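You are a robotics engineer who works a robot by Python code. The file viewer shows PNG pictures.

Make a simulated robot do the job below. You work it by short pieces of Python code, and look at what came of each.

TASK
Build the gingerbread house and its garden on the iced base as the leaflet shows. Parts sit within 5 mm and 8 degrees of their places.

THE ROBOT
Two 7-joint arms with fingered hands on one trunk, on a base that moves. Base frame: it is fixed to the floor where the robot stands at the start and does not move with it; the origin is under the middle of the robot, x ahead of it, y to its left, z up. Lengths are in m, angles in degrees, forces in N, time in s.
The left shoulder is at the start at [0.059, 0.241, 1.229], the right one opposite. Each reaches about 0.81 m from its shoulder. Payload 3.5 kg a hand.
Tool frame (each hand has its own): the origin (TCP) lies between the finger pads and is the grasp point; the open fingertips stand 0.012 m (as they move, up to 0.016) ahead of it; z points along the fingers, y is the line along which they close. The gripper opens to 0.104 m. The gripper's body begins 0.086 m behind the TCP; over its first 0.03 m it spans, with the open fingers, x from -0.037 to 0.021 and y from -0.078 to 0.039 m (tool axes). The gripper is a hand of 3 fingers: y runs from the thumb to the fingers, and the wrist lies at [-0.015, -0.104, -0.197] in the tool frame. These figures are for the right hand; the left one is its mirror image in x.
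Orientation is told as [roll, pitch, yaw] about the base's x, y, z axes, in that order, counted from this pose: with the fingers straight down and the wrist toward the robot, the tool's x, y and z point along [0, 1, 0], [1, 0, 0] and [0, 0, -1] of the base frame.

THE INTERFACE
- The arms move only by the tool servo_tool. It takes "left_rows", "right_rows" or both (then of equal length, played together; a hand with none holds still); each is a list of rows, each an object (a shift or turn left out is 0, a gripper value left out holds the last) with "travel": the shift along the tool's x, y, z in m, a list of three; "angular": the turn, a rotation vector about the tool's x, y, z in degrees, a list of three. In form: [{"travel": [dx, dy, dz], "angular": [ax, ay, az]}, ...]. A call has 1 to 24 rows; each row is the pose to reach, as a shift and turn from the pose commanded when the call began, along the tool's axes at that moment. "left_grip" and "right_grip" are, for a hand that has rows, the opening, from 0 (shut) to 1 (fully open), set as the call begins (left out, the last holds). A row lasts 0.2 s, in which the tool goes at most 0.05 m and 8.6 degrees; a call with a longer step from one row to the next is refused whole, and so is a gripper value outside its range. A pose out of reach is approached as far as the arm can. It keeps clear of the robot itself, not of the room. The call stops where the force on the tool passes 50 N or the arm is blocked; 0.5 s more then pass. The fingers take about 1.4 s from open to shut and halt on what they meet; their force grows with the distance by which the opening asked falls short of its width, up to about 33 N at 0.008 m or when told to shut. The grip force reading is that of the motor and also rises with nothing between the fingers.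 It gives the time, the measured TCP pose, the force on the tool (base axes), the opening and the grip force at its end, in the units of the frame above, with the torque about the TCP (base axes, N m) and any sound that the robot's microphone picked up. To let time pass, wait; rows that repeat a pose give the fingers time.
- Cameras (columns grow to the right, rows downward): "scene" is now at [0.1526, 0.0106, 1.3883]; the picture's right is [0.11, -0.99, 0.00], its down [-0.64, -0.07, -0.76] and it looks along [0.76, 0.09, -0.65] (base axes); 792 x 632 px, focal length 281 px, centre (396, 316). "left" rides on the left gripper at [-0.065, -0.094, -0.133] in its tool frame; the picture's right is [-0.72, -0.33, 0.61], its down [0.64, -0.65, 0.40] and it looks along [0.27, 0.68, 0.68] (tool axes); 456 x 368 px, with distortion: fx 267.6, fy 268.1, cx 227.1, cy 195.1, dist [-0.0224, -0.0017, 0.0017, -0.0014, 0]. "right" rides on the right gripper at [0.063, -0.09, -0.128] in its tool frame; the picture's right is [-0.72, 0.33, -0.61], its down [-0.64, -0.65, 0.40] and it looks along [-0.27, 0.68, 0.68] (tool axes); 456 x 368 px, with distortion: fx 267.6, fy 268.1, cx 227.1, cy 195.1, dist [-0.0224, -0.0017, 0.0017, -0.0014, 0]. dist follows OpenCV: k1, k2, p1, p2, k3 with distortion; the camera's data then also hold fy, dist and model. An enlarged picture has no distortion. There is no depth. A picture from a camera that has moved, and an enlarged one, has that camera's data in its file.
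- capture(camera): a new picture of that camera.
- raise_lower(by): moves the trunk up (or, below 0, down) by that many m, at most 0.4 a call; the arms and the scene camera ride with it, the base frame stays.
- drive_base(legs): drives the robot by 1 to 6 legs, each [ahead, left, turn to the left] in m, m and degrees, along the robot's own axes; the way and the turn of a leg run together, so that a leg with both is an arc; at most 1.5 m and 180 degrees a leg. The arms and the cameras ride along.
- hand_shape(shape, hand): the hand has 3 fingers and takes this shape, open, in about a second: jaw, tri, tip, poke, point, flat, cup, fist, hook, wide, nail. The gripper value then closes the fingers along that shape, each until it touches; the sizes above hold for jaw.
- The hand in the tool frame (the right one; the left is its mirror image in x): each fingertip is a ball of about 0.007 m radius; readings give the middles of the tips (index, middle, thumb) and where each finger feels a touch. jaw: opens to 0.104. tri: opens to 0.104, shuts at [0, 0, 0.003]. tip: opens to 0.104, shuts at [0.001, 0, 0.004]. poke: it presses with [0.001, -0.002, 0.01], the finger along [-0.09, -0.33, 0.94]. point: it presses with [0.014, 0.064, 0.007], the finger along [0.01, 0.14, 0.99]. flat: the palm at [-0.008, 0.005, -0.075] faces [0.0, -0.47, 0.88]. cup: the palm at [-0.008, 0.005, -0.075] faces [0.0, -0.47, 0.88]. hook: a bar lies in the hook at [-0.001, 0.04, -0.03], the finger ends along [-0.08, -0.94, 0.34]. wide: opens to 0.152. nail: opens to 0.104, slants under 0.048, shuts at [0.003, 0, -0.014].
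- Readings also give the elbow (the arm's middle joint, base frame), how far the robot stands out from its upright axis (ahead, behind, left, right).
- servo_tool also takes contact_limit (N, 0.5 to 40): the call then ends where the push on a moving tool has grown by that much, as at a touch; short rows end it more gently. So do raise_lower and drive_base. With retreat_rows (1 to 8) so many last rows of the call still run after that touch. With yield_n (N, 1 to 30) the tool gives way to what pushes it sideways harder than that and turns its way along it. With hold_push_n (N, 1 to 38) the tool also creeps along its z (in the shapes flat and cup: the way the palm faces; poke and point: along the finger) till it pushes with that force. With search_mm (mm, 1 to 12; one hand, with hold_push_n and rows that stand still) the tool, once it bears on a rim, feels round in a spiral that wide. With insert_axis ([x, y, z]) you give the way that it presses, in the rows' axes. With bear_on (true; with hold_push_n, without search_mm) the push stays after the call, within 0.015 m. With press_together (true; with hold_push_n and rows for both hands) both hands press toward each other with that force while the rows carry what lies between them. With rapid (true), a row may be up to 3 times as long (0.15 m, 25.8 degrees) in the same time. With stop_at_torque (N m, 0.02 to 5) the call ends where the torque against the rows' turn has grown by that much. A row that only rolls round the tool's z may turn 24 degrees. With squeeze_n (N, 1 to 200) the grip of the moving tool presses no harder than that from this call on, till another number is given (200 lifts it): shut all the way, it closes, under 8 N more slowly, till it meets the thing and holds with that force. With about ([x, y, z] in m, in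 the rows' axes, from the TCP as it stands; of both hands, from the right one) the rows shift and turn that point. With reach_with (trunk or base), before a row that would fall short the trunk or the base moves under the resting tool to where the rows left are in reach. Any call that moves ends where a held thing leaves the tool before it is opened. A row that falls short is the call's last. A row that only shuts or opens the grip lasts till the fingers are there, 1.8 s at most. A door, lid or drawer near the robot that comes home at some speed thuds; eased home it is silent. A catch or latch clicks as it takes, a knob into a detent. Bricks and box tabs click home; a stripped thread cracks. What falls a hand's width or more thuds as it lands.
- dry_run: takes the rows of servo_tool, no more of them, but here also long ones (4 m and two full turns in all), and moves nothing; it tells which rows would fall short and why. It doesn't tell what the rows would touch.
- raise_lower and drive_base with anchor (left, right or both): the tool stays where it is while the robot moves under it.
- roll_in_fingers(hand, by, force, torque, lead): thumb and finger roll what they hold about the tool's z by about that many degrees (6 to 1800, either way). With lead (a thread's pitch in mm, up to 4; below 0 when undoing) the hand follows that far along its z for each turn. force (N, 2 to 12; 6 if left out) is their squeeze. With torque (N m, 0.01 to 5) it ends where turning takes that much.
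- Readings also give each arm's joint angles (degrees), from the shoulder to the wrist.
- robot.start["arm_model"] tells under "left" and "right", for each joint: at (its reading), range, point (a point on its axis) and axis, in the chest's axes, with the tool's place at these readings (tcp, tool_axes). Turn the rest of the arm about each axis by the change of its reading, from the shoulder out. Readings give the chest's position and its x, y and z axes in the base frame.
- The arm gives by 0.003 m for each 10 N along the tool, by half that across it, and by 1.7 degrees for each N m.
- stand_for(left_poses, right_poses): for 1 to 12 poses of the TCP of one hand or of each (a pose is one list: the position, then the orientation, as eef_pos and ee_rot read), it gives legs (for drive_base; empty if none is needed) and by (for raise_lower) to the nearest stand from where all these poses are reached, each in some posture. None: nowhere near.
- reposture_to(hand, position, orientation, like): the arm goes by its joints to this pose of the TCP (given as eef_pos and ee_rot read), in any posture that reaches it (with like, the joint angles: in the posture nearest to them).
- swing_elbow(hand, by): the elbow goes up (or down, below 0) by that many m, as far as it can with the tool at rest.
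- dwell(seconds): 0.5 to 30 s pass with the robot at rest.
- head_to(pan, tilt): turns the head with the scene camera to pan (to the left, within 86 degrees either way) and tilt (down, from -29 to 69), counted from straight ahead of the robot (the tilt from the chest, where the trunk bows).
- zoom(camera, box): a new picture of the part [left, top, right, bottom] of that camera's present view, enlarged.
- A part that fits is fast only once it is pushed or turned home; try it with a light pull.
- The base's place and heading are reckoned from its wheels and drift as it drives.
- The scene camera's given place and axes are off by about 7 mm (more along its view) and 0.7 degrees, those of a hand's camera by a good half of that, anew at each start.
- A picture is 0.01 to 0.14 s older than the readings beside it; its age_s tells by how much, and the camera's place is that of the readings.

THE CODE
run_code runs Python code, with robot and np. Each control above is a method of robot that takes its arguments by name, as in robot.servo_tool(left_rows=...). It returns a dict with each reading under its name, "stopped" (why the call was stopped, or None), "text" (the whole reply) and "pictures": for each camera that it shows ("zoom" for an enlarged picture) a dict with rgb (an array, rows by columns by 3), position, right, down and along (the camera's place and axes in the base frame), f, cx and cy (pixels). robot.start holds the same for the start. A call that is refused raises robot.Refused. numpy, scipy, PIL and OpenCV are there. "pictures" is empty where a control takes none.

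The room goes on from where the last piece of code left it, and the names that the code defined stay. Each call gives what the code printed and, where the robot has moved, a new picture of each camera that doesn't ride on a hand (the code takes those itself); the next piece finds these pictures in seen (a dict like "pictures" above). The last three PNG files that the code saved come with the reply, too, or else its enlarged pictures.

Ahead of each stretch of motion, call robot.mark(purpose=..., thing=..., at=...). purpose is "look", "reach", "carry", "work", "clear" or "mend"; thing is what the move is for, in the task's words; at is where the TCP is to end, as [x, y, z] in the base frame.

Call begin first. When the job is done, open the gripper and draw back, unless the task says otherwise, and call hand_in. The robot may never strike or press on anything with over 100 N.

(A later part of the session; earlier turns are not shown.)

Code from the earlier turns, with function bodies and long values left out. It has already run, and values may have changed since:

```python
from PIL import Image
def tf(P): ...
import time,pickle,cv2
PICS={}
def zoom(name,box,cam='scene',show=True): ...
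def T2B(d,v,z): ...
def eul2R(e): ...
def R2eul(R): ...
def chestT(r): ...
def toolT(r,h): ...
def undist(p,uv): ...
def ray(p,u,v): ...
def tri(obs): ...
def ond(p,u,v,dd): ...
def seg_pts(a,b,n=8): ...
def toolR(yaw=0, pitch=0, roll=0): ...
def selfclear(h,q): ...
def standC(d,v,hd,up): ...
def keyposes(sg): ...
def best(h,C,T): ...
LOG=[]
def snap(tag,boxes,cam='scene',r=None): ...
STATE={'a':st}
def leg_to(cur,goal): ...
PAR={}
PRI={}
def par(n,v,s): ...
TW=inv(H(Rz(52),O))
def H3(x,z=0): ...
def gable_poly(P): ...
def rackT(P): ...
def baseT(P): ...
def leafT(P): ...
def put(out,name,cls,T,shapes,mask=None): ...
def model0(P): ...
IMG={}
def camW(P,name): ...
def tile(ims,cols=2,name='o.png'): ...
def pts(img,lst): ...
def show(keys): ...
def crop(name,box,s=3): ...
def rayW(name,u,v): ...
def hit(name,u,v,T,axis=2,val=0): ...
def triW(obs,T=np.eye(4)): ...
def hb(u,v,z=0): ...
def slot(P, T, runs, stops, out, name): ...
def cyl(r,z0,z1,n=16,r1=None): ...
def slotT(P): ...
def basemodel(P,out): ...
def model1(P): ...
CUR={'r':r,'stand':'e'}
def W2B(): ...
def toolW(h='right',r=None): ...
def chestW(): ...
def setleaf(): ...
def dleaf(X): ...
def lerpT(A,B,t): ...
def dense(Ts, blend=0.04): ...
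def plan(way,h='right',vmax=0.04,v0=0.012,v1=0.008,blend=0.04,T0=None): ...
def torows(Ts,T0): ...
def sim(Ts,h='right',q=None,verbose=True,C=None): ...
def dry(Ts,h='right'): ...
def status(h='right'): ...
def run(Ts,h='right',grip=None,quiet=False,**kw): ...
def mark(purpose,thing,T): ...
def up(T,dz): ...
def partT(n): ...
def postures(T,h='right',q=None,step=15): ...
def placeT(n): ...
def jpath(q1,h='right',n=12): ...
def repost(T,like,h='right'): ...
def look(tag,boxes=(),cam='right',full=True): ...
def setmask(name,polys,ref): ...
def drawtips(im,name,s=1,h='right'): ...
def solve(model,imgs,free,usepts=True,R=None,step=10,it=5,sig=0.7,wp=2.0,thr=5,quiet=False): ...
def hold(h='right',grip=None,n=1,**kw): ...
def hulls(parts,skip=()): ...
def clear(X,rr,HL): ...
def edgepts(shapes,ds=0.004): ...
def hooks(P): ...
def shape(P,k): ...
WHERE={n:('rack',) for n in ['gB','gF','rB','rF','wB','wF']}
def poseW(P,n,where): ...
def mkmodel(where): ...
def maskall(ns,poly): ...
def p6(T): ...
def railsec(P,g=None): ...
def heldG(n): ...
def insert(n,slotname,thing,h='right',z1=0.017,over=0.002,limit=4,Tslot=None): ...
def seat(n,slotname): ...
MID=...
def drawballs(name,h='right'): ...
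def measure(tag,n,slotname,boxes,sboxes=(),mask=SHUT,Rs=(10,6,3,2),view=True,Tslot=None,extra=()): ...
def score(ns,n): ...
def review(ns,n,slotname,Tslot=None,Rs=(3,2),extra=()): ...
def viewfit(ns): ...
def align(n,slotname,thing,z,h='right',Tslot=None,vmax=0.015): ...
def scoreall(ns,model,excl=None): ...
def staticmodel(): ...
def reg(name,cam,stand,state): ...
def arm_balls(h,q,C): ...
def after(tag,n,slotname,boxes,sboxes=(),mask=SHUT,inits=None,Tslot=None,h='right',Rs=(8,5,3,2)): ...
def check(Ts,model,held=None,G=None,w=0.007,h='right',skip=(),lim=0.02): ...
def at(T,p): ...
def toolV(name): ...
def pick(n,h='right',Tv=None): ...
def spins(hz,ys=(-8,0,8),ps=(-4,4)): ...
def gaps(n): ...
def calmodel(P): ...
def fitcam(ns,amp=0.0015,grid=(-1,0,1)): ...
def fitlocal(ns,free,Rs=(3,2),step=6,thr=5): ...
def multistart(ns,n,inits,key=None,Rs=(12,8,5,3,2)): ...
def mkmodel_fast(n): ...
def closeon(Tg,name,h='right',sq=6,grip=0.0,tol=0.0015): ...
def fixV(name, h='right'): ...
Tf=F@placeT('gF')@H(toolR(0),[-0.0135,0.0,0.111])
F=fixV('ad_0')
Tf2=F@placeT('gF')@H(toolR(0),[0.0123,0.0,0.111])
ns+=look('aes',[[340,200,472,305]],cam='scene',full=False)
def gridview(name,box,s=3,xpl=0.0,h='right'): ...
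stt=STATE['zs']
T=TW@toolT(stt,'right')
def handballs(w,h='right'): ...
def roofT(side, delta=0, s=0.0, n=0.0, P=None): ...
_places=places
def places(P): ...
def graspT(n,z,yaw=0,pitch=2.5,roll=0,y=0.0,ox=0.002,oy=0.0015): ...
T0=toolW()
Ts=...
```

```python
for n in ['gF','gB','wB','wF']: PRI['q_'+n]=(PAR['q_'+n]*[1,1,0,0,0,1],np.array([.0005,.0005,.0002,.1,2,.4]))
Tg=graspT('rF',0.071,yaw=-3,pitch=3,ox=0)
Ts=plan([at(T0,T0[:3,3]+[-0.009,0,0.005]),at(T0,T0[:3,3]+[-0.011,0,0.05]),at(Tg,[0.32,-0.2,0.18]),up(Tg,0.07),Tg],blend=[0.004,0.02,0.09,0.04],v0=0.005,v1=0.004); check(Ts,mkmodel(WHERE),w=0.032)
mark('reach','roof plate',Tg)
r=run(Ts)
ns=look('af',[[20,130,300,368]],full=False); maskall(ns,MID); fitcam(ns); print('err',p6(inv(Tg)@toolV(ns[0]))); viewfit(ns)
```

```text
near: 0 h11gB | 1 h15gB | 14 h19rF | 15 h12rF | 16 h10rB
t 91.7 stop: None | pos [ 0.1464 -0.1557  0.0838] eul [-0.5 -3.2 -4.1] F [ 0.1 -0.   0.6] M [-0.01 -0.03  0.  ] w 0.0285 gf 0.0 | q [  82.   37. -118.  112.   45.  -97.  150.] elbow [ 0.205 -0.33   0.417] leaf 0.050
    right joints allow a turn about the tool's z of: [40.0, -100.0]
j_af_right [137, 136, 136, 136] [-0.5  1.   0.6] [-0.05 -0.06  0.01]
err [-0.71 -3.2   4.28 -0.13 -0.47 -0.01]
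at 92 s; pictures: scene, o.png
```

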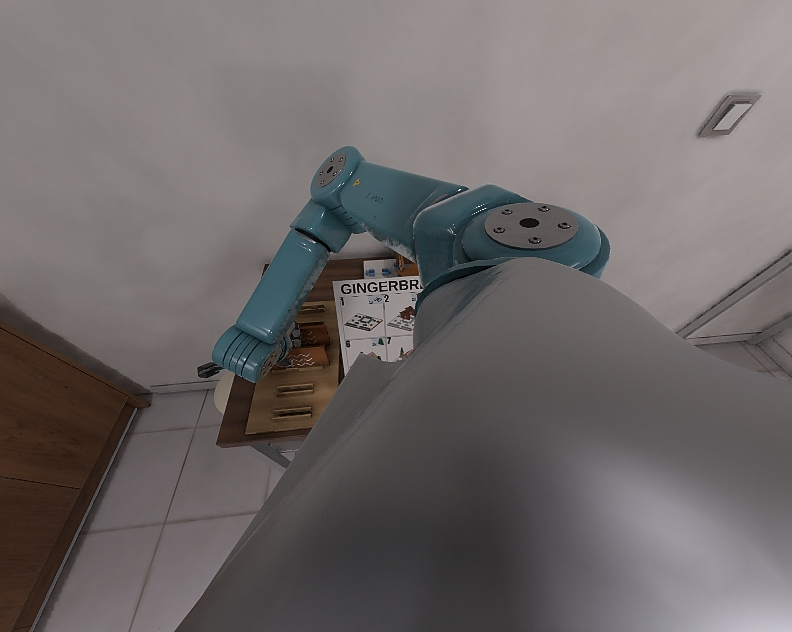

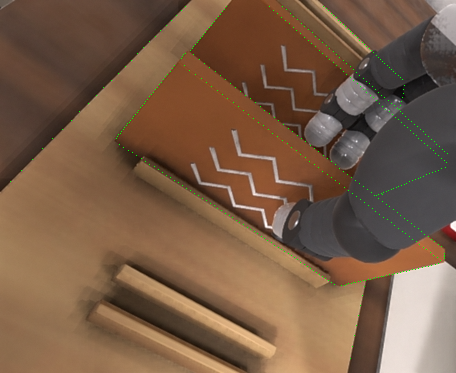

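```python
EST={}
def toolR_(h,r): return toolT(r,h)
def toolW(h='right',r=None):
    if r is None and h in EST: return inv(W2B())@EST[h]
    return inv(W2B())@toolT(CUR['r'] if r is None else r,h)
def blendT(A,B,gp,gr):
    T=lerpT(A,B,gr); T[:3,3]=A[:3,3]*(1-gp)+B[:3,3]*gp; return T
def run(Ts,h='right',grip=None,quiet=False,**kw):
    for i in range(0,len(Ts),24):
        T0=toolW(h) if i==0 else Ts[i-1]
        a={h+'_rows':torows(Ts[i:i+24],T0)}
        if grip is not None and i==0: a[h+'_grip']=float(grip)
        r=robot.servo_tool(**a,**kw); CUR['r']=r; LOG.append({k:v for k,v in r.items() if k!='pictures'})
        Tm=toolT(r,h); Tc=W2B()@Ts[min(i+23,len(Ts)-1)]; e=p6(inv(Tc)@Tm)
        if r['stopped'] or np.abs(e[:3]).max()>5 or np.abs(e[3:]).max()>1.2: EST[h]=blendT(Tc,Tm,1,0.3 if np.abs(e[3:]).max()<0.7 else 1)
        else: EST[h]=blendT(Tc,Tm,0.6,0.3)
        if r['stopped']: break
    if not quiet: status(h)
    return r
EST['right']=W2B()@blendT(toolW(),toolV(ns[0]),0.5,0.5)
Tv=closeon(Tg,ns[0],sq=6)
G=pick('rF',Tv=Tv); Tc_=toolW(); TrR=slotT(PAR)@roofT(-1,8,0.001,0.0007); Tp=TrR@inv(G)
if CUR['r']['right_grasp_force']>4 and 'touch' in CUR['r']['text']:
    Ts=plan([up(Tc_,0.10),at(lerpT(Tc_,Tp,0.35),[0.30,-0.2,0.2]),at(lerpT(Tc_,Tp,0.85),[0.42,-0.42,0.25]),up(Tp,0.07),up(Tp,0.035)],blend=[0.03,0.08,0.05,0.02],v0=0.005,vmax=0.036); sim(Ts); check(Ts,mkmodel(WHERE),shape(PAR,'r'),G,skip=['rF'],lim=0.035)
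    mark('carry','roof plate',Tp)
    r=run(Ts); WHERE['rF']=('hand',toolW()@G); print(r['right_fingertips'])
    PRI['h_rF'][1][:]=[.012,.005,.005,4,12,10]
    ns=after('ag','rF','rR',[[0,90,345,368],[40,170,280,364]],[[340,180,472,285]],inits=[np.zeros(6)]+spins(0.068,ys=(-5,0,5),ps=(-10,-4,4)),Rs=(12,8,5,3,2),Tslot=TrR)
```

```text
t 93.6 stop: None | pos [ 0.1495 -0.155   0.0895] eul [-0.5 -3.1 -4.1] F [-0.7  0.9  0.4] M [0.   0.03 0.  ] w 0.0006 gf 5.4 | q [  82.   37. -118.  113.   46.  -97.  149.] elbow [ 0.207 -0.333  0.421] leaf 0.052
    right_touch: [[0.0063, 0.0016, 0.004], [-0.0117, 0.0028, 0.0037], [-0.0001, -0.0046, 0.004]] | right joints allow a turn about the tool's z of: [40.0, -100.0]
[[0.0064, 0.0069, 0.0036], [-0.0113, 0.0094, 0.0043], [-0.0005, -0.0106, 0.0045]]
sim rows 22 ok True leaf 0.057 self 0.122 margin 12 q [ 110.   95. -120.   74.   89.  -77.  -49.] elbow [ 0.196 -0.616  0.466]
near: 0 h23rB p13rack | 1 p33rack | 4 p32rB | 5 p25rB | 6 p24rB | 7 p28rB | 18 p33gB | 21 p27gB
t 98.4 stop: None | pos [ 0.4209 -0.5178  0.1855] eul [-3.  39.1 85.1] F [ 0.7 -0.7 -0.3] M [0.   0.03 0.02] w 0.0002 gf 6.1 | q [  99.   95. -110.   74.   90.  -76.  -49.] elbow [ 0.196 -0.615  0.47 ] leaf 0.134
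    right_touch: [[0.0058, 0.0011, 0.0052], [-0.0116, 0.0025, 0.0045], [-0.0003, -0.0048, 0.0036]] | right joints allow a turn about the tool's z of: [210.0, -50.0]
[[0.0072, 0.0055, 0.0048], [-0.0113, 0.0094, 0.0043], [-0.0016, -0.012, 0.003]]
j_ag_right [563, 562, 561, 561] [0.7 0.6 0.5] [ 0.1  -0.07  0.09]
j_ags_scene [436] [-0.2 -0.2  0.1] [0.01 0.02 0.03]
starts [405, 292, 292, 219, 206]
{'ag_0': '752:0.28', 'ag_1': '380:0.25', 'ags_0': '767:0.31'}
h_rF [ 2.3 -3.6 -3.7] [-0.  -1.2  3.3]; 
part in slot frame [-21.24  -4.02  21.66  -0.03  -1.29   3.24]
at 98 s; pictures: scene, o.png
```

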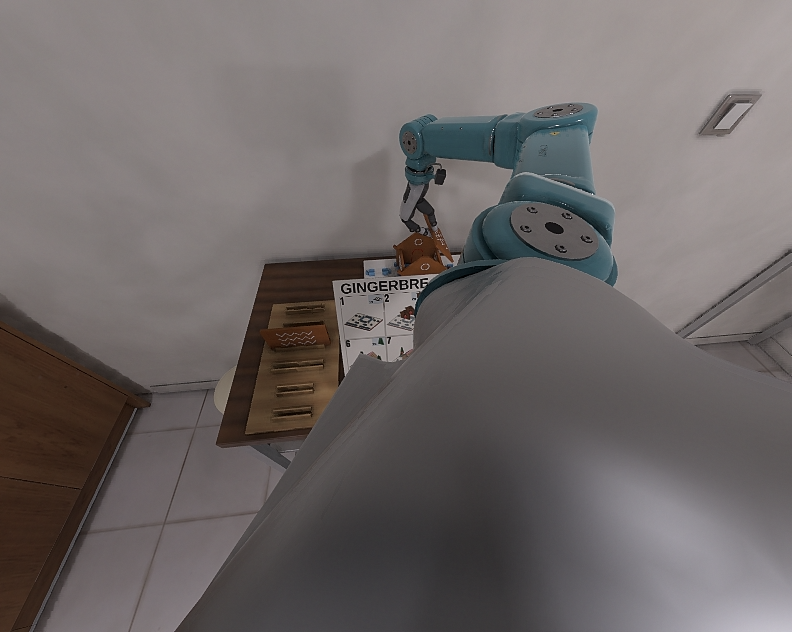

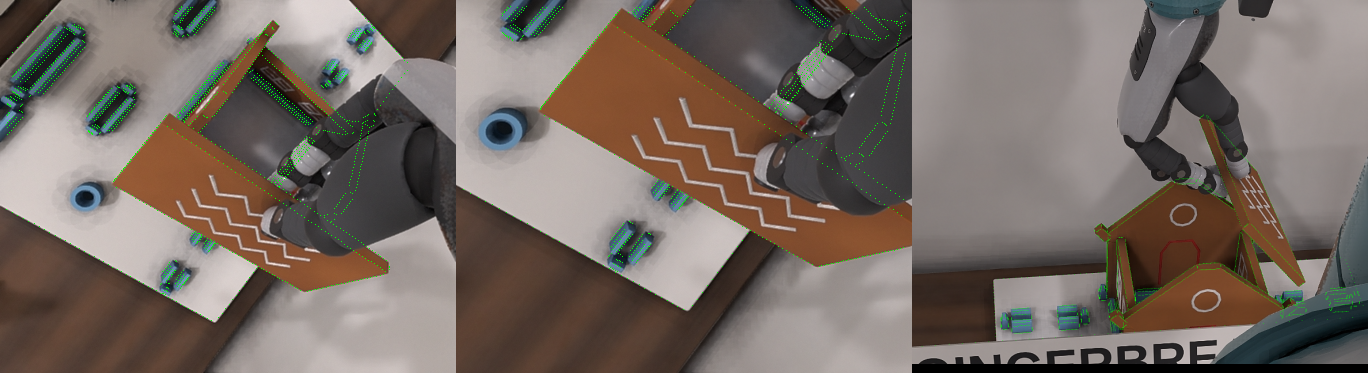

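```python
r=insert('rF','rR','roof plate',z1=0.012,over=-0.0005,limit=2.5,Tslot=TrR); print(r['right_fingertips'])
PRI['h_rF']=(PAR['h_rF'].copy(),PRI['h_rF'][1])
ns=after('ah','rF','rR',[[0,90,345,368],[40,170,280,364]],[[340,180,472,285]],inits=[np.zeros(6)]+spins(0.068,ys=(-4,4),ps=(-4,4)),Rs=(10,6,3,2),Tslot=TrR)
def roofgap(n,side):
    T=inv(slotT(PAR)@roofT(side)@H(None,[0.0035,0,0]))@poseW(PAR,n,WHERE[n]); X=ap(T,[[x,y,0] for y in (-0.055,0.055) for x in (0.0035,-0.0035)]+[[0.0035,y,0.078] for y in (-0.055,0.055)])
    print('foot: under corner over slope',(-X[[0,2],0]*1000).round(1),'outer corner from hook',(X[[1,3],2]*1000).round(1),'outer corner height',(-X[[1,3],0]*1000).round(1),'top over slope',(-X[4:,0]*1000).round(1),'along',round(T[1,3]*1000,1))
roofgap('rF',-1); fitlocal(ns,['q_gF','q_gB'])
```

```text
sim rows 7 ok True leaf 0.133 self 0.195 margin 33 q [  96.   93. -114.   75.   89.  -69.  -43.] elbow [ 0.198 -0.61   0.468]
t 100.2 stop: None | pos [ 0.4176 -0.5151  0.1542] eul [-5.8 40.1 81. ] F [ 0.2 -0.4 -0.2] M [ 0.02 -0.01  0.02] w 0.0006 gf 6.3 | q [  95.   93. -113.   75.   90.  -69.  -44.] elbow [ 0.2   -0.608  0.468] leaf 0.133
    right_touch: [[0.0064, 0.001, 0.0052], [-0.01, 0.0027, 0.0044], [0.0004, -0.0051, 0.0035]] | right joints allow a turn about the tool's z of: [190.0, -50.0]
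by arm: part in slot frame [-0.07 -0.56  0.14  0.03 -0.08  0.1 ]
[[0.0072, 0.0055, 0.0048], [-0.01, 0.0092, 0.0044], [-0.0001, -0.0113, 0.0029]]
j_ah_right [649, 648, 648, 646] [ 1.4  1.7 -0.3] [ 0.07 -0.09  0.18]
j_ahs_scene [380] [-0.2 -0.1  0.1] [0.01 0.02 0.03]
starts [408, 408, 172, 125, 100]
{'ah_0': '756:0.26', 'ah_1': '452:0.21', 'ahs_0': '650:0.34'}
h_rF [ 3.7 -5.6 -3.4] [-1.5 -1.6  3.7]; 
part in slot frame [ 1.22 -2.64  0.38 -1.4  -0.38  0.56]
foot: under corner over slope [-0.8 -0.1] outer corner from hook [2.9 0.1] outer corner height [6.1 6.8] top over slope [10.6 11.3] along -2.6
{'ah_0': '758:0.24', 'ah_1': '451:0.23', 'ahs_0': '650:0.33'}
q_gF [-0.4  0.8 -0. ] [-0. -0.  0.]; q_gB [ 0.6 -0.5  0. ] [-0.  -0.1  0. ];
at 100 s; pictures: scene, o.png
```

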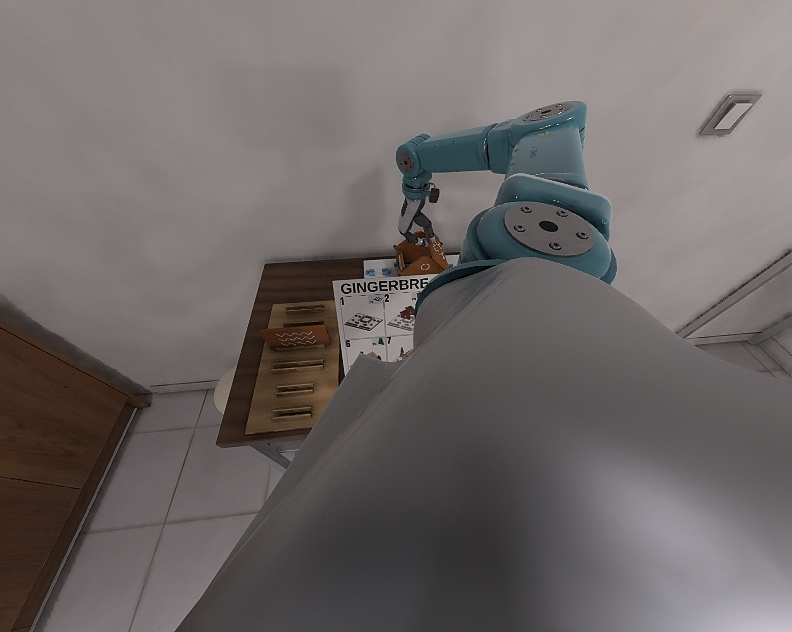

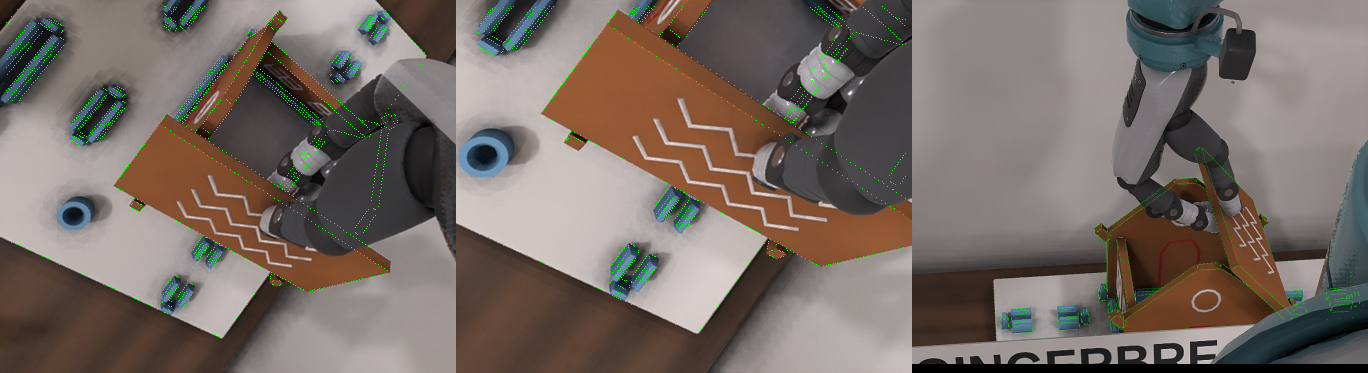

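```python
n='rF'; Gh=inv(toolW())@poseW(PAR,n,WHERE[n]); Tt=slotT(PAR)@roofT(-1,7,0.0007,0.0004); Tp=Tt@inv(Gh); T0=toolW()
mark('carry','roof plate',Tp)
r=run([up(lerpT(T0,Tp,0.2),0.0012),up(lerpT(T0,Tp,0.9),0.0012),Tp])
WHERE[n]=('hand',toolW()@Gh@inv(H6(PAR['h_'+n]))); PRI['h_rF']=(PAR['h_rF'].copy(),PRI['h_rF'][1])
ns=after('ai','rF','rR',[[0,90,345,368],[40,170,280,364]],[[340,180,472,285]],inits=[np.zeros(6)]+spins(0.068,ys=(-4,4),ps=(-4,4)),Rs=(10,6,3,2),Tslot=Tt)
roofgap('rF',-1); fitlocal(ns,['q_gF','q_gB'])
```

```text
t 101.1 stop: None | pos [ 0.4176 -0.5141  0.1527] eul [-5.2 41.5 80.1] F [-0.2 -0.4 -0.5] M [0.03 0.02 0.  ] w 0.0007 gf 6.3 | q [  94.   92. -113.   74.   90.  -70.  -42.] elbow [ 0.202 -0.603  0.468] leaf 0.134
    right_touch: [[0.0062, 0.0011, 0.0053], [-0.0107, 0.0032, 0.0038], [-0.0003, -0.0044, 0.0044]] | right joints allow a turn about the tool's z of: [190.0, -40.0]
j_ai_right [606, 604, 603, 601] [0.9 0.3 0.6] [0.02 0.03 0.04]
j_ais_scene [327] [-0.1 -0.1 -0.2] [0.   0.02 0.03]
starts [413, 413, 413, 348, 119]
{'ai_0': '692:0.26', 'ai_1': '442:0.22', 'ais_0': '580:0.29'}
h_rF [ 3.1 -3.4 -2.9] [-1.2 -1.5  3.9]; 
part in slot frame [ 0.62  1.45  0.89  0.23 -0.08  0.21]
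foot: under corner over slope [-0.3  0.1] outer corner from hook [1.5 1.8] outer corner height [6.6 7.1] top over slope [9.3 9.7] along 1.4
{'ai_0': '736:0.25', 'ai_1': '450:0.22', 'ais_0': '657:0.30'}
q_gF [-0.4  0.7 -0. ] [-0. -0. -0.]; q_gB [ 0.4 -0.5  0. ] [-0.  -1.6  0.1];
at 101 s; pictures: scene, o.png
```

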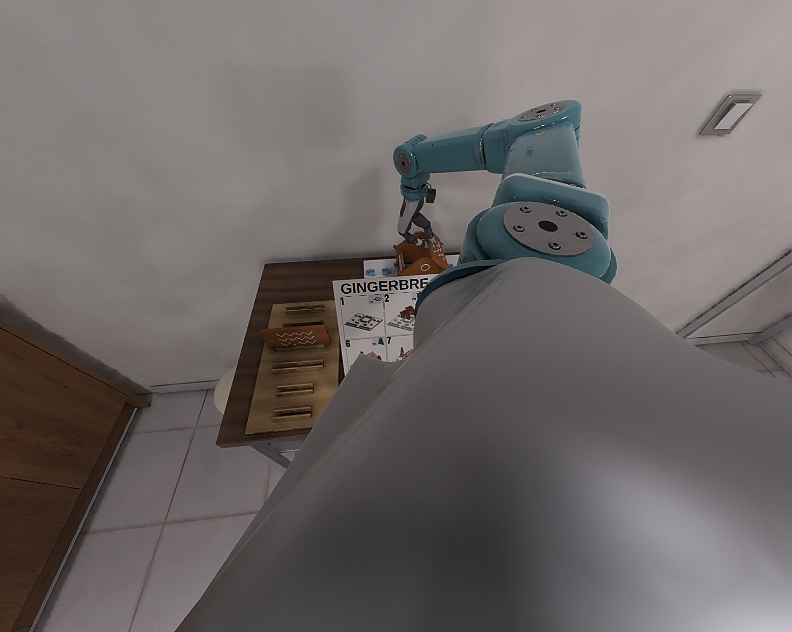

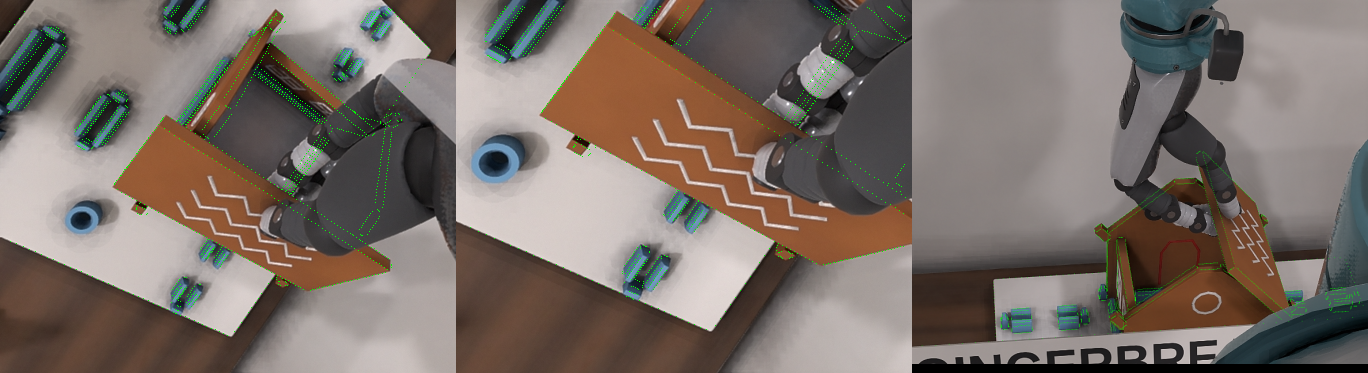

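```python
T0=toolW(); mark('clear','roof plate',T0@H(None,[0,0,-0.035]))
r=run([T0,T0,T0],grip=0.3)
par('q_rF',[0,0.001,0,0,0,0],[.002,.003,.003,2,3,2]); WHERE['rF']=('base','rR')
ns=look('aj',[[0,90,345,368],[40,170,280,364]],full=False); maskall(ns,MID); ns+=look('ajs',[[340,180,472,285]],cam='scene',full=False)
fitcam(ns); multistart(ns,'rF',[np.zeros(6),[0,0,0.002,0,0,0],[0,0.002,0,0,-3,0]],key='q_rF',Rs=(8,5,3,2)); fitlocal(ns,['q_rF','q_gF','q_gB']); viewfit(ns)
```

```text
t 102.9 stop: None | pos [ 0.4178 -0.5138  0.1527] eul [-5.2 41.4 80.1] F [ 0.6 -0.1 -0.2] M [-0.01 -0.01 -0.01] w 0.0313 gf 0.1 | q [  94.   92. -113.   74.   90.  -70.  -42.] elbow [ 0.202 -0.603  0.468] leaf 0.134
    right joints allow a turn about the tool's z of: [190.0, -40.0]
j_aj_right [665, 662, 659, 658] [ 0.3 -1.1  0.6] [-0.2   0.1  -0.01]
j_ajs_scene [316] [-1. -0.  0.] [0.01 0.06 0.11]
starts [393, 393, 393]
{'aj_0': '696:0.23', 'aj_1': '402:0.19', 'ajs_0': '662:0.30'}
q_rF [ 0.3 -0.2  0.3] [-0.5 -0.5  0.4]; q_gF [-0.4  0.7  0. ] [-0.   1.1 -0.1]; q_gB [ 0.6 -0.4  0.1] [ 0.  -0.3 -0.1];
at 103 s; pictures: scene, o.png
```

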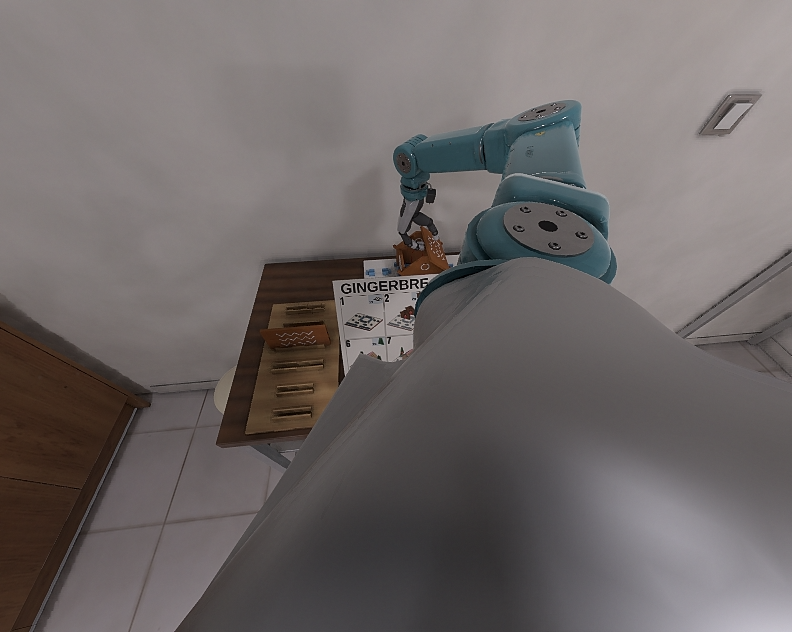

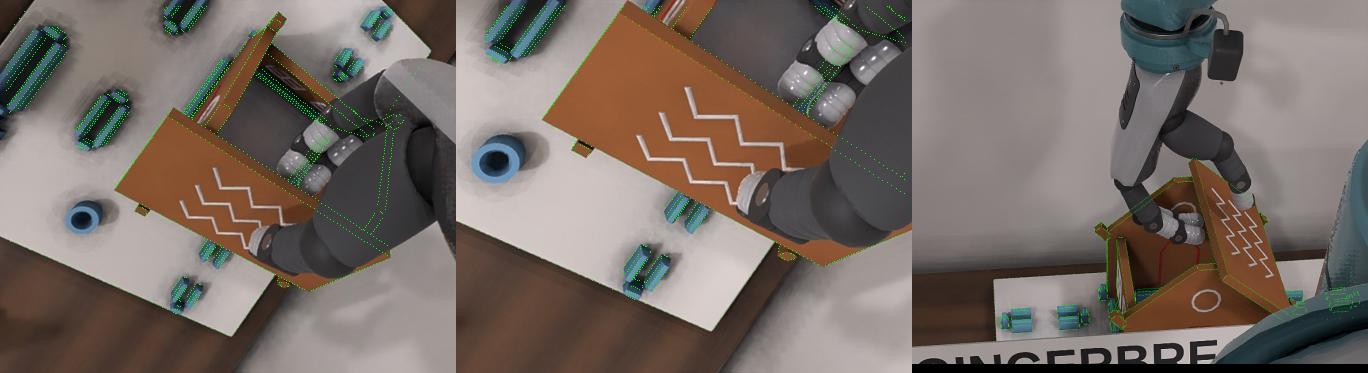

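```python
T0=toolW(); Tg=graspT('rB',0.0705,yaw=-3,pitch=3,ox=0)
Ta=T0@H(None,[0,0.003,-0.035])
Ts=plan([Ta,at(lerpT(T0,Tg,0.08),Ta[:3,3]+[0,0.03,0.045]),at(lerpT(T0,Tg,0.65),[0.31,-0.21,0.19]),up(Tg,0.07),Tg],blend=[0.012,0.04,0.09,0.04],v0=0.005,v1=0.004); sim(Ts); check(Ts,mkmodel(WHERE),w=0.032)
mark('reach','second roof plate',Tg)
r=run(Ts)
ns=look('ak',[[20,130,300,368]],full=False); maskall(ns,MID); fitcam(ns); print('err',p6(inv(Tg)@toolV(ns[0])),p6(inv(Tg)@toolW())); viewfit(ns)
```

```text
sim rows 19 ok True leaf 0.027 self 0.137 margin 19 q [  78.   46. -112.  108.   40.  -92.  138.] elbow [ 0.22  -0.374  0.411]
near: 0 h4rF | 16 h18rB | 17 h12rB | 18 h12rB
t 107.2 stop: None | pos [ 0.2093 -0.1573  0.0857] eul [-0.  -3.  -4.1] F [ 0.4 -0.2  0.3] M [-0.    0.02 -0.05] w 0.0312 gf 0.0 | q [  78.   46. -111.  108.   40.  -93.  138.] elbow [ 0.221 -0.377  0.407] leaf 0.024
    right joints allow a turn about the tool's z of: [60.0, -100.0]
j_ak_right [105, 104, 103, 102] [-0.5 -0.  -0. ] [ 0.08 -0.04  0.04]
err [-0.2   0.51  1.54  0.06  0.08 -0.07] [-0.51  0.32  0.75  0.03  0.   -0.01]
at 107 s; pictures: scene, o.png
```

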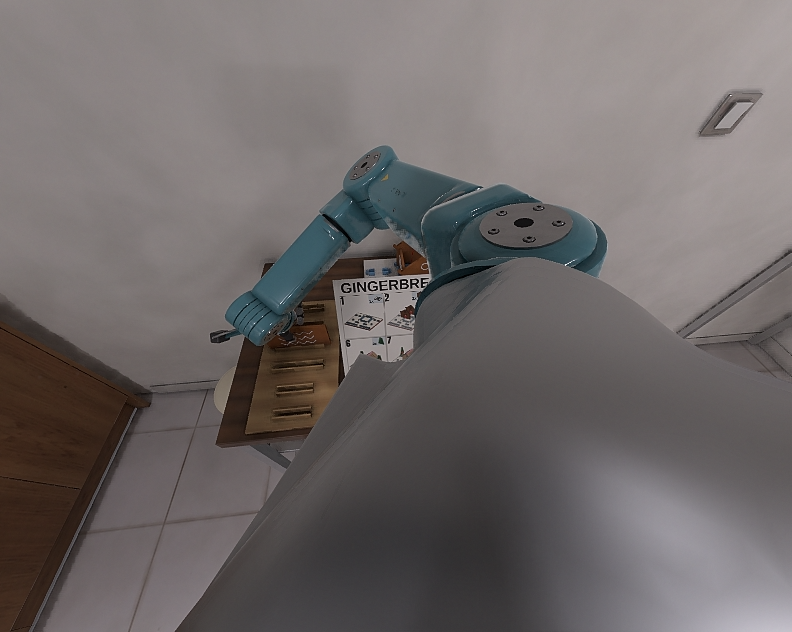

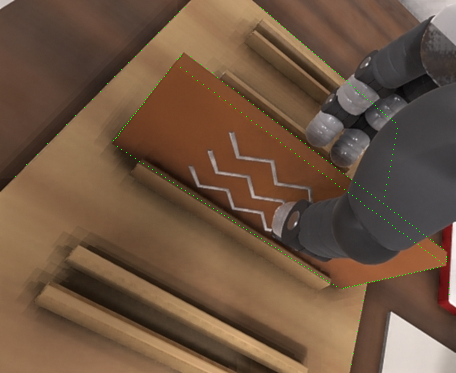

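```python
HLr=hulls([q for q in mkmodel(WHERE)(PAR) if q[0] in('rF','gF','gB')])
E0=slotT(PAR)@roofT(1)@H(None,[0.0035,0,0])   # frame at the left hook corner: z up the slope, -x outward
def tipspose(phi,rho,dc,w,yaw=-94):
    R=slotT(PAR)[:3,:3]@toolR(yaw+1.2,-phi); k=max(0,(w-0.003))/2
    c=ap(E0,[-rho*np.sin(np.radians(dc)),0,rho*np.cos(np.radians(dc))]); return H(R,c-R@np.array([0,0.008+k,0.004]))
for w in (0.003,0.02):
  hp,hr=handballs(w)
  for phi in (5,15,25):
    print('w',w,'phi',phi)
    for rho in (0.068,0.078,0.086): print('   rho',rho,[ (dc,int(clear(ap(tipspose(phi,rho,dc,w),hp),hr,HLr)[0]*1000)) for dc in (4,7,10,13,16,20)])
```

```text
w 0.003 phi 5
   rho 0.068 [(4, 0), (7, 2), (10, 6), (13, 9), (16, 13), (20, 18)]
   rho 0.078 [(4, -1), (7, 2), (10, 6), (13, 10), (16, 14), (20, 19)]
   rho 0.086 [(4, 1), (7, 4), (10, 8), (13, 12), (16, 16), (20, 21)]
w 0.003 phi 15
   rho 0.068 [(4, -4), (7, -1), (10, 1), (13, 5), (16, 8), (20, 12)]
   rho 0.078 [(4, -4), (7, 0), (10, 3), (13, 7), (16, 10), (20, 16)]
   rho 0.086 [(4, 0), (7, 3), (10, 6), (13, 10), (16, 13), (20, 18)]
w 0.003 phi 25
   rho 0.068 [(4, -8), (7, -6), (10, -3), (13, 0), (16, 2), (20, 6)]
   rho 0.078 [(4, -7), (7, -3), (10, 0), (13, 3), (16, 7), (20, 11)]
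   rho 0.086 [(4, -2), (7, 0), (10, 3), (13, 6), (16, 9), (20, 15)]
w 0.02 phi 5
   rho 0.068 [(4, 0), (7, 4), (10, 8), (13, 11), (16, 15), (20, 19)]
   rho 0.078 [(4, 0), (7, 4), (10, 8), (13, 12), (16, 16), (20, 21)]
   rho 0.086 [(4, 1), (7, 5), (10, 9), (13, 13), (16, 17), (20, 23)]
w 0.02 phi 15
   rho 0.068 [(4, -2), (7, 0), (10, 4), (13, 7), (16, 11), (20, 15)]
   rho 0.078 [(4, -3), (7, 1), (10, 5), (13, 9), (16, 12), (20, 18)]
   rho 0.086 [(4, 0), (7, 4), (10, 7), (13, 11), (16, 14), (20, 20)]
w 0.02 phi 25
   rho 0.068 [(4, -6), (7, -3), (10, 0), (13, 3), (16, 5), (20, 10)]
   rho 0.078 [(4, -5), (7, -1), (10, 2), (13, 5), (16, 9), (20, 13)]
   rho 0.086 [(4, -1), (7, 1), (10, 4), (13, 8), (16, 11), (20, 17)]
at 107 s; pictures: none, as the robot has not moved
```

```python
Tv=closeon(Tg,ns[0],sq=6)
G=pick('rB',Tv=Tv); Tc_=toolW(); TrL=slotT(PAR)@roofT(1,30,0.0008,0.0005)
Gx=G@H6([0.001,0,0,0,-1.0,3.0]); Tp=TrL@inv(Gx)
if CUR['r']['right_grasp_force']>4 and 'touch' in CUR['r']['text']:
    Ts=plan([up(Tc_,0.07),at(lerpT(Tc_,Tp,0.35),[0.32,-0.21,0.19]),at(lerpT(Tc_,Tp,0.9),[0.42,-0.40,0.225]),up(Tp,0.055),up(Tp,0.025)],blend=[0.03,0.08,0.04,0.02],v0=0.005,vmax=0.036); sim(Ts); check(Ts,mkmodel(WHERE),shape(PAR,'r'),G,skip=['rB'],lim=0.03)
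    mark('carry','second roof plate',Tp)
    r=run(Ts); WHERE['rB']=('hand',toolW()@G); print(r['right_fingertips'])
    PRI['h_rB'][1][:]=[.012,.005,.005,4,12,10]
    ns=after('al','rB','rL',[[0,90,345,368],[40,170,280,364]],[[340,180,472,285]],inits=[np.zeros(6)]+spins(0.068,ys=(-3,3,8),ps=(-6,-1,4)),Rs=(12,8,5,3,2),Tslot=TrL)
    fitlocal(ns,['q_rF','q_gF','q_gB'])
```

```text
t 109.0 stop: None | pos [ 0.2094 -0.1575  0.0854] eul [-0.  -2.9 -4.1] F [-0.6 -0.5 -0.2] M [ 0.01 -0.01  0.03] w 0.0037 gf 5.8 | q [  78.   46. -111.  108.   40.  -93.  137.] elbow [ 0.221 -0.377  0.407] leaf 0.024
    right_touch: [[0.0061, 0.0034, 0.0041], [-0.012, 0.0029, 0.0031], [0.0005, -0.0036, 0.0035]] | right joints allow a turn about the tool's z of: [60.0, -100.0]
[[0.0061, 0.0087, 0.0029], [-0.0111, 0.0089, 0.0028], [-0.0005, -0.0103, 0.003]]
sim rows 20 ok True leaf 0.032 self 0.138 margin 15 q [ 88.  90. -98.  78.  83. -93. 143.] elbow [ 0.207 -0.596  0.47 ]
near: 0 p11rack | 18 p27gF | 19 p17gF
t 113.5 stop: None | pos [ 0.4208 -0.46    0.1879] eul [ -2.1  18.3 -97.2] F [ 0.7  1.2 -0.5] M [-0.02 -0.03  0.  ] w 0.0034 gf 6.0 | q [ 85.  90. -96.  78.  83. -93. 143.] elbow [ 0.207 -0.596  0.47 ] leaf 0.137
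    right_touch: [[0.0061, 0.0032, 0.0042], [-0.0115, 0.0031, 0.0032], [-0.0009, -0.0038, 0.0026]] | right joints allow a turn about the tool's z of: [60.0, -110.0]
[[0.005, 0.0086, 0.003], [-0.012, 0.0082, 0.0039], [-0.0005, -0.0103, 0.003]]
j_al_right [625, 624, 621, 618] [ 0.3 -1.1 -1.8] [-0.13 -0.04 -0.03]
j_als_scene [406] [-0.1 -0.1 -0.3] [0.01 0.02 0.04]
starts [366, 366, 366, 366, 366]
{'al_0': '604:0.31', 'al_1': '626:0.35', 'als_0': '708:0.27'}
h_rB [1.6 0.1 1.6] [-0.1  0.5 -2.9]; 
part in slot frame [-8.06 -0.28 24.27 -0.04  1.53 -5.84]
{'al_0': '602:0.29', 'al_1': '627:0.36', 'als_0': '706:0.27'}
q_rF [ 0.3 -0.3  0.5] [-0.6 -0.6  0.4]; q_gF [-0.3  0.8 -0. ] [ 0.   0.9 -0. ]; q_gB [ 0.6 -0.4  0. ] [ 0.  -0.2  0. ];
at 114 s; pictures: scene, o.png
```

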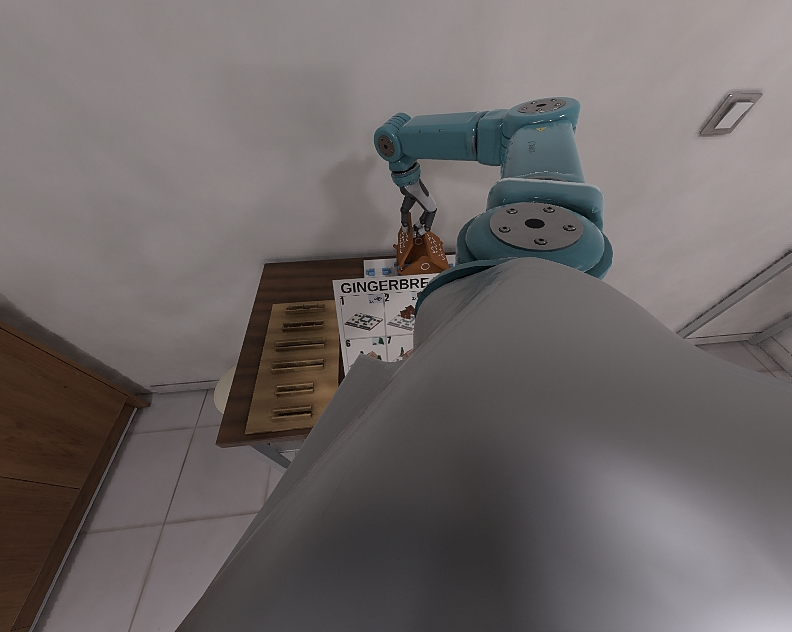

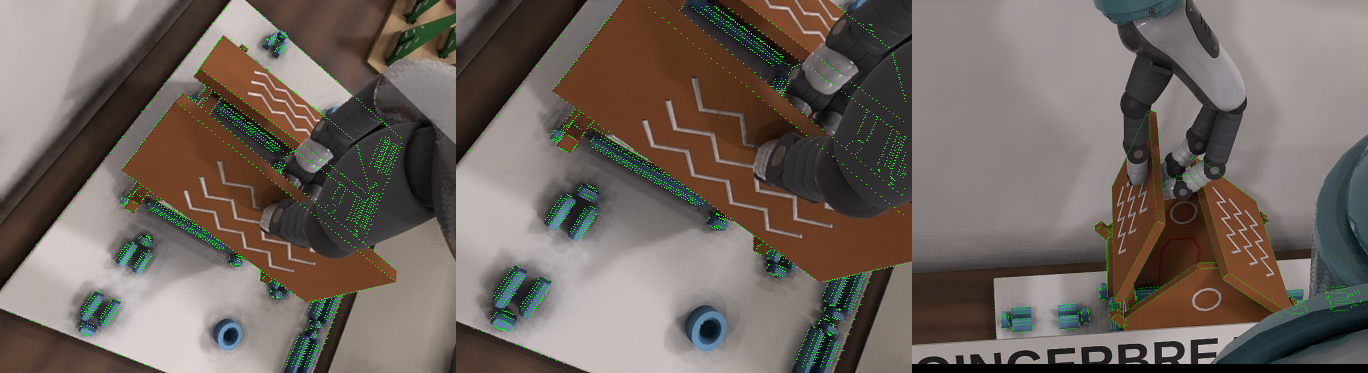

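```python
n='rB'; Gh=inv(toolW())@poseW(PAR,n,WHERE[n]); Tp=TrL@inv(Gh)
Ts=plan([up(Tp,0.012),up(Tp,0.0025)],vmax=0.01,v0=0.006,v1=0.003,blend=0.004); check(Ts,mkmodel(WHERE),shape(PAR,'r'),Gh,w=0.003,skip=['rB'])
mark('carry','second roof plate',Tp); r=run(Ts)
WHERE[n]=('hand',toolW()@Gh@inv(H6(PAR['h_'+n]))); PRI['h_rB']=(PAR['h_rB'].copy(),PRI['h_rB'][1])
ns=after('am','rB','rL',[[0,90,345,368],[40,170,280,364]],[[340,180,472,285]],inits=[np.zeros(6)]+spins(0.068,ys=(-4,4),ps=(-4,4)),Rs=(10,6,3,2),Tslot=TrL)
roofgap('rB',1); fitlocal(ns,['q_rF','q_gF','q_gB'])
```

```text
near: 0 p12gF | 1 p11gF | 2 p10gF | 3 p7gF | 4 h17rF p2gB
t 114.9 stop: None | pos [ 0.4209 -0.4577  0.1664] eul [  0.2  16.9 -91.1] F [-0.4 -0.2 -1.1] M [-0.02  0.02  0.  ] w 0.0009 gf 6.0 | q [ 83.  90. -97.  81.  80. -88. 142.] elbow [ 0.208 -0.595  0.468] leaf 0.135
    right_touch: [[0.006, 0.0023, 0.0035], [-0.011, 0.0023, 0.0044], [-0.0003, -0.0047, 0.0044]] | right joints allow a turn about the tool's z of: [60.0, -110.0]
j_am_right [728, 724, 724, 722] [-0.4 -0.5 -0.8] [-0.06 -0.11  0.02]
j_ams_scene [364] [-0.  -0.2  0. ] [0.01 0.01 0.03]
starts [405, 405, 163, 161, 121]
{'am_0': '618:0.30', 'am_1': '669:0.32', 'ams_0': '646:0.26'}
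h_rB [0.9 2.8 1.5] [ 2.3  0.  -1. ]; 
part in slot frame [-1.83  2.4   3.23  2.44 -0.47  1.81]
foot: under corner over slope [1.  6.4] outer corner from hook [1.5 3.8] outer corner height [ 7.1 12.4] top over slope [40.5 45.9] along 2.4
{'am_0': '614:0.29', 'am_1': '667:0.30', 'ams_0': '644:0.26'}
q_rF [ 0.3 -0.3  0.6] [-0.6 -0.6  0.4]; q_gF [-0.4  0.8 -0. ] [ 0.   1.1 -0. ]; q_gB [ 0.6 -0.4 -0. ] [-0.  -0.1  0.1];
at 115 s; pictures: scene, o.png
```

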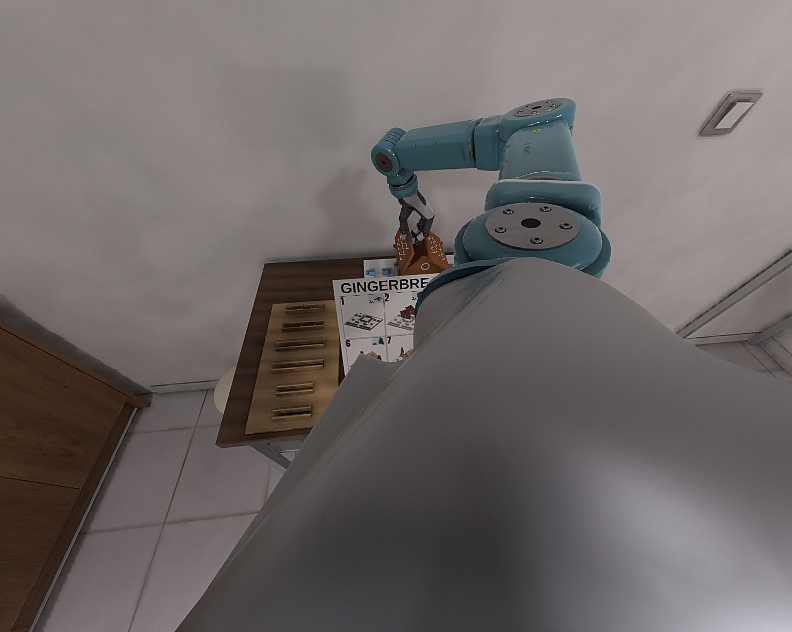

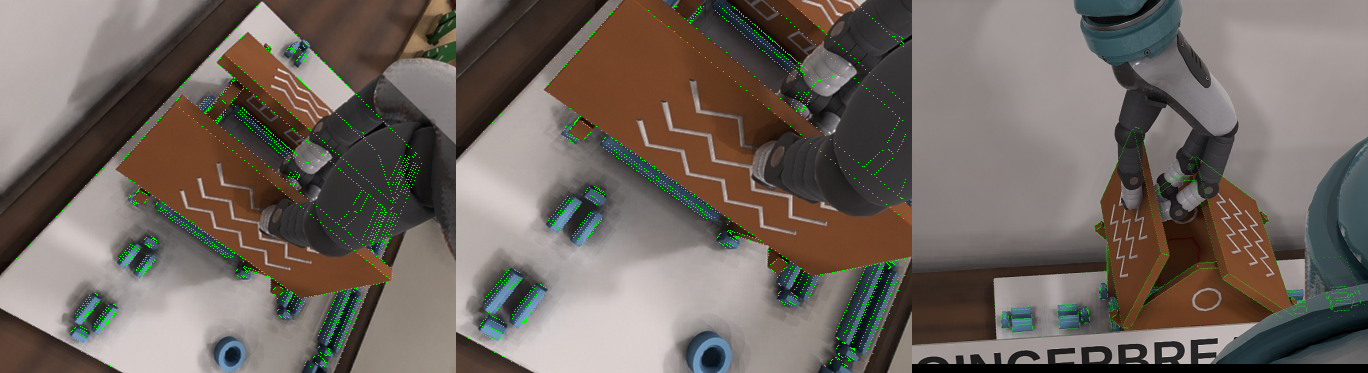

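```python
Gh=inv(toolW())@poseW(PAR,n,WHERE[n]); Tp=TrL@inv(Gh); T0=toolW()
mark('carry','second roof plate',Tp)
r=run([up(lerpT(T0,Tp,0.4),0.001),up(lerpT(T0,Tp,0.9),0.0015),up(Tp,0.0008),Tp])
WHERE[n]=('hand',toolW()@Gh@inv(H6(PAR['h_'+n]))); PRI['h_rB']=(PAR['h_rB'].copy(),PRI['h_rB'][1])
ns=after('an','rB','rL',[[0,90,345,368],[40,170,280,364]],[[340,180,472,285]],inits=[np.zeros(6)]+spins(0.068,ys=(-4,4),ps=(-4,4)),Rs=(10,6,3,2),Tslot=TrL)
roofgap('rB',1); fitlocal(ns,['q_rF','q_gF','q_gB'])
```

```text
t 116.0 stop: None | pos [ 0.4214 -0.4593  0.1628] eul [ -2.9  17.4 -92.9] F [ 0.1 -0.7 -0.4] M [ 0.02 -0.01  0.  ] w 0.0009 gf 5.4 | q [ 82.  89. -97.  76.  83. -89. 139.] elbow [ 0.211 -0.588  0.466] leaf 0.134
    right_touch: [[0.006, 0.0021, 0.0047], [-0.0107, 0.0021, 0.0042], [0.0002, -0.0044, 0.0043]] | right joints allow a turn about the tool's z of: [50.0, -100.0]
j_an_right [735, 733, 732, 729] [ 0.  -0.5  0.2] [-0.03 -0.03 -0.03]
j_ans_scene [357] [-0.1 -0.1  0. ] [0.01 0.02 0.03]
starts [403, 403, 403, 227, 155]
{'an_0': '608:0.29', 'an_1': '655:0.30', 'ans_0': '635:0.26'}
h_rB [0.7 2.5 1.2] [ 2.3  0.1 -1. ]; 
part in slot frame [ 0.18 -0.25  0.07 -0.15  0.15  0.05]
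foot: under corner over slope [0.4 0.4] outer corner from hook [1.1 0.8] outer corner height [6.5 6.4] top over slope [39.2 39.2] along -0.2
{'an_0': '609:0.28', 'an_1': '655:0.30', 'ans_0': '636:0.27'}
q_rF [ 0.3 -0.3  0.6] [-0.6 -0.6  0.4]; q_gF [-0.4  0.8 -0. ] [0. 1. 0.]; q_gB [ 0.5 -0.5 -0. ] [-0.  -0.   0.1];
at 116 s; pictures: scene, o.png
```

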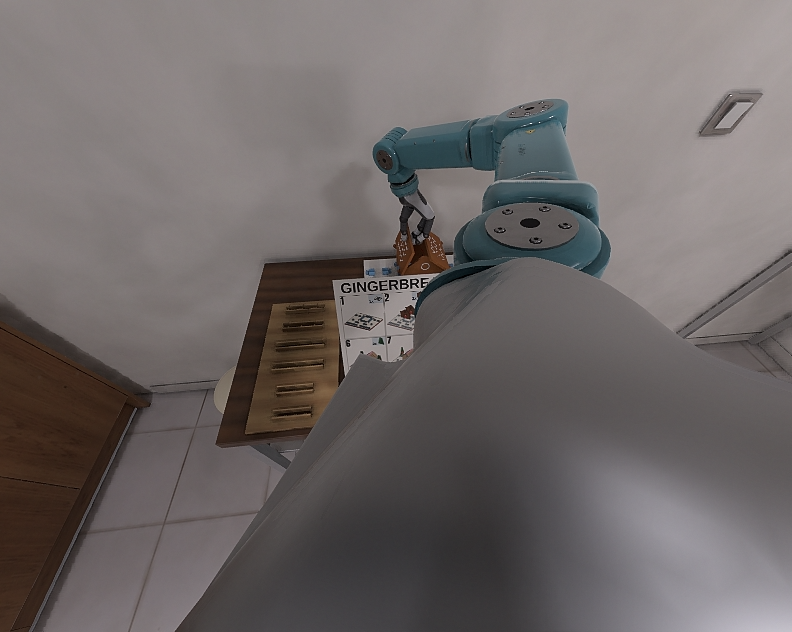

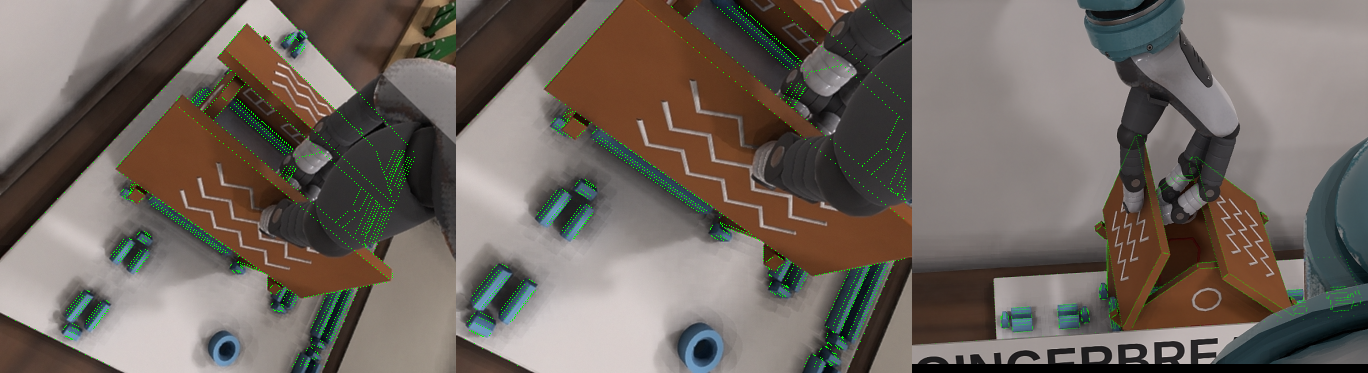

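```python
F=fixV('an_0'); Tv=toolV('an_0'); Ei=inv(E0)
def polar(X): x=ap(Ei,X); return np.hypot(x[0],x[2]),np.degrees(np.arctan2(-x[0],x[2])),x[1]
tipL=np.array([-0.002,0.008+0.009,0.004]); rho0,dc0,y0=polar(ap(Tv,tipL)); print(rho0,dc0,y0,polar(ap(Tv,[0,0.008,0.004])))
dax=slotT(PAR)[:3,0]
def tp(rho,dc,dphi):
    R=rot(dax,dphi)@Tv[:3,:3]; c=ap(E0,[-rho*np.sin(np.radians(dc)),y0,rho*np.cos(np.radians(dc))]); return H(R,c-R@tipL)
print(R2eul(tp(0.08,10,-9)[:3,:3]))
way=[tp(rho0+0.003,13,-5),tp(0.080,9.5,-9),tp(0.088,8,-10),tp(0.096,9,-10)]
Ts=plan(way,T0=Tv,vmax=0.004,v0=0.003,v1=0.003,blend=0.004)
hp,hr=handballs(0.021); print([int(clear(ap(T,hp),hr,HLr)[0]*1000) for T in [Tv]+Ts]); sim(Ts)
```

```text
0.0714507774891511 15.544855072037588 -0.0025894278204874888 (np.float64(0.06925994452649004), np.float64(22.61160650683923), np.float64(-0.00035001562780834217))
[ -2.8332   8.479  -92.7174]
[10, 10, 9, 10, 10, 9, 9, 9, 9, 8, 8, 7, 7, 6, 6, 8, 9, 11]
sim rows 17 ok True leaf 0.132 self 0.192 margin 18 q [ 83.  86. -98.  76.  77. -97. 140.] elbow [ 0.216 -0.577  0.464]
at 116 s; pictures: none, as the robot has not moved
```

```python
Tend=up(Ts[-1],0.03)
Ts2=Ts+plan([Tend],T0=Ts[-1],v0=0.005,v1=0.005)
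mark('carry','second roof plate',F@Ts[-1])
r=run([F@Tv]*2+[F@T for T in Ts2],grip=0.2)
par('q_rB',[0,0.0,0,0,0,0],[.002,.003,.003,2,3,2]); WHERE['rB']=('base','rL')
ns=look('ao',[[0,90,345,368],[40,170,280,364]],full=False); maskall(ns,MID); ns+=look('aos',[[340,180,472,285]],cam='scene',full=False)
fitcam(ns); multistart(ns,'rB',[np.zeros(6),[0,0,0.003,0,0,0],[0,0.003,0,0,0,0],[0,-0.003,0,0,0,0]],key='q_rB',Rs=(8,5,3,2)); fitlocal(ns,['q_rB','q_rF','q_gF','q_gB','q_wF']); viewfit(ns)
```

```text
t 121.8 stop: None | pos [ 0.4203 -0.4806  0.204 ] eul [ -2.7   7.4 -92.8] F [ 0.3 -0.2  0. ] M [-0.01  0.    0.  ] w 0.0214 gf 0.0 | q [  85.   88.  -94.   78.   75. -103.  139.] elbow [ 0.213 -0.585  0.469] leaf 0.137
    right joints allow a turn about the tool's z of: [60.0, -110.0]
j_ao_right [696, 694, 693, 692] [-0.2 -1.5 -0.4] [-0.09  0.03  0.09]
j_aos_scene [427] [-0.4 -0.1 -0.1] [0.01 0.03 0.04]
starts [434, 434, 433, 433]
{'ao_0': '463:0.26', 'ao_1': '568:0.27', 'aos_0': '661:0.28'}
q_rB [-0.1 -0.4  0.3] [-0.6 -0.3  0.3]; q_rF [0.3 0.1 0.6] [-0.6 -0.5  0.4]; q_gF [-0.3  0.8  0. ] [0.  0.8 0.1]; q_gB [ 0.6 -0.5 -0. ] [-0.  -0.3  0.1]; q_wF [1.6 0.4 0. ] [-0.  -0.  -0.6];
at 122 s; pictures: scene, o.png
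```

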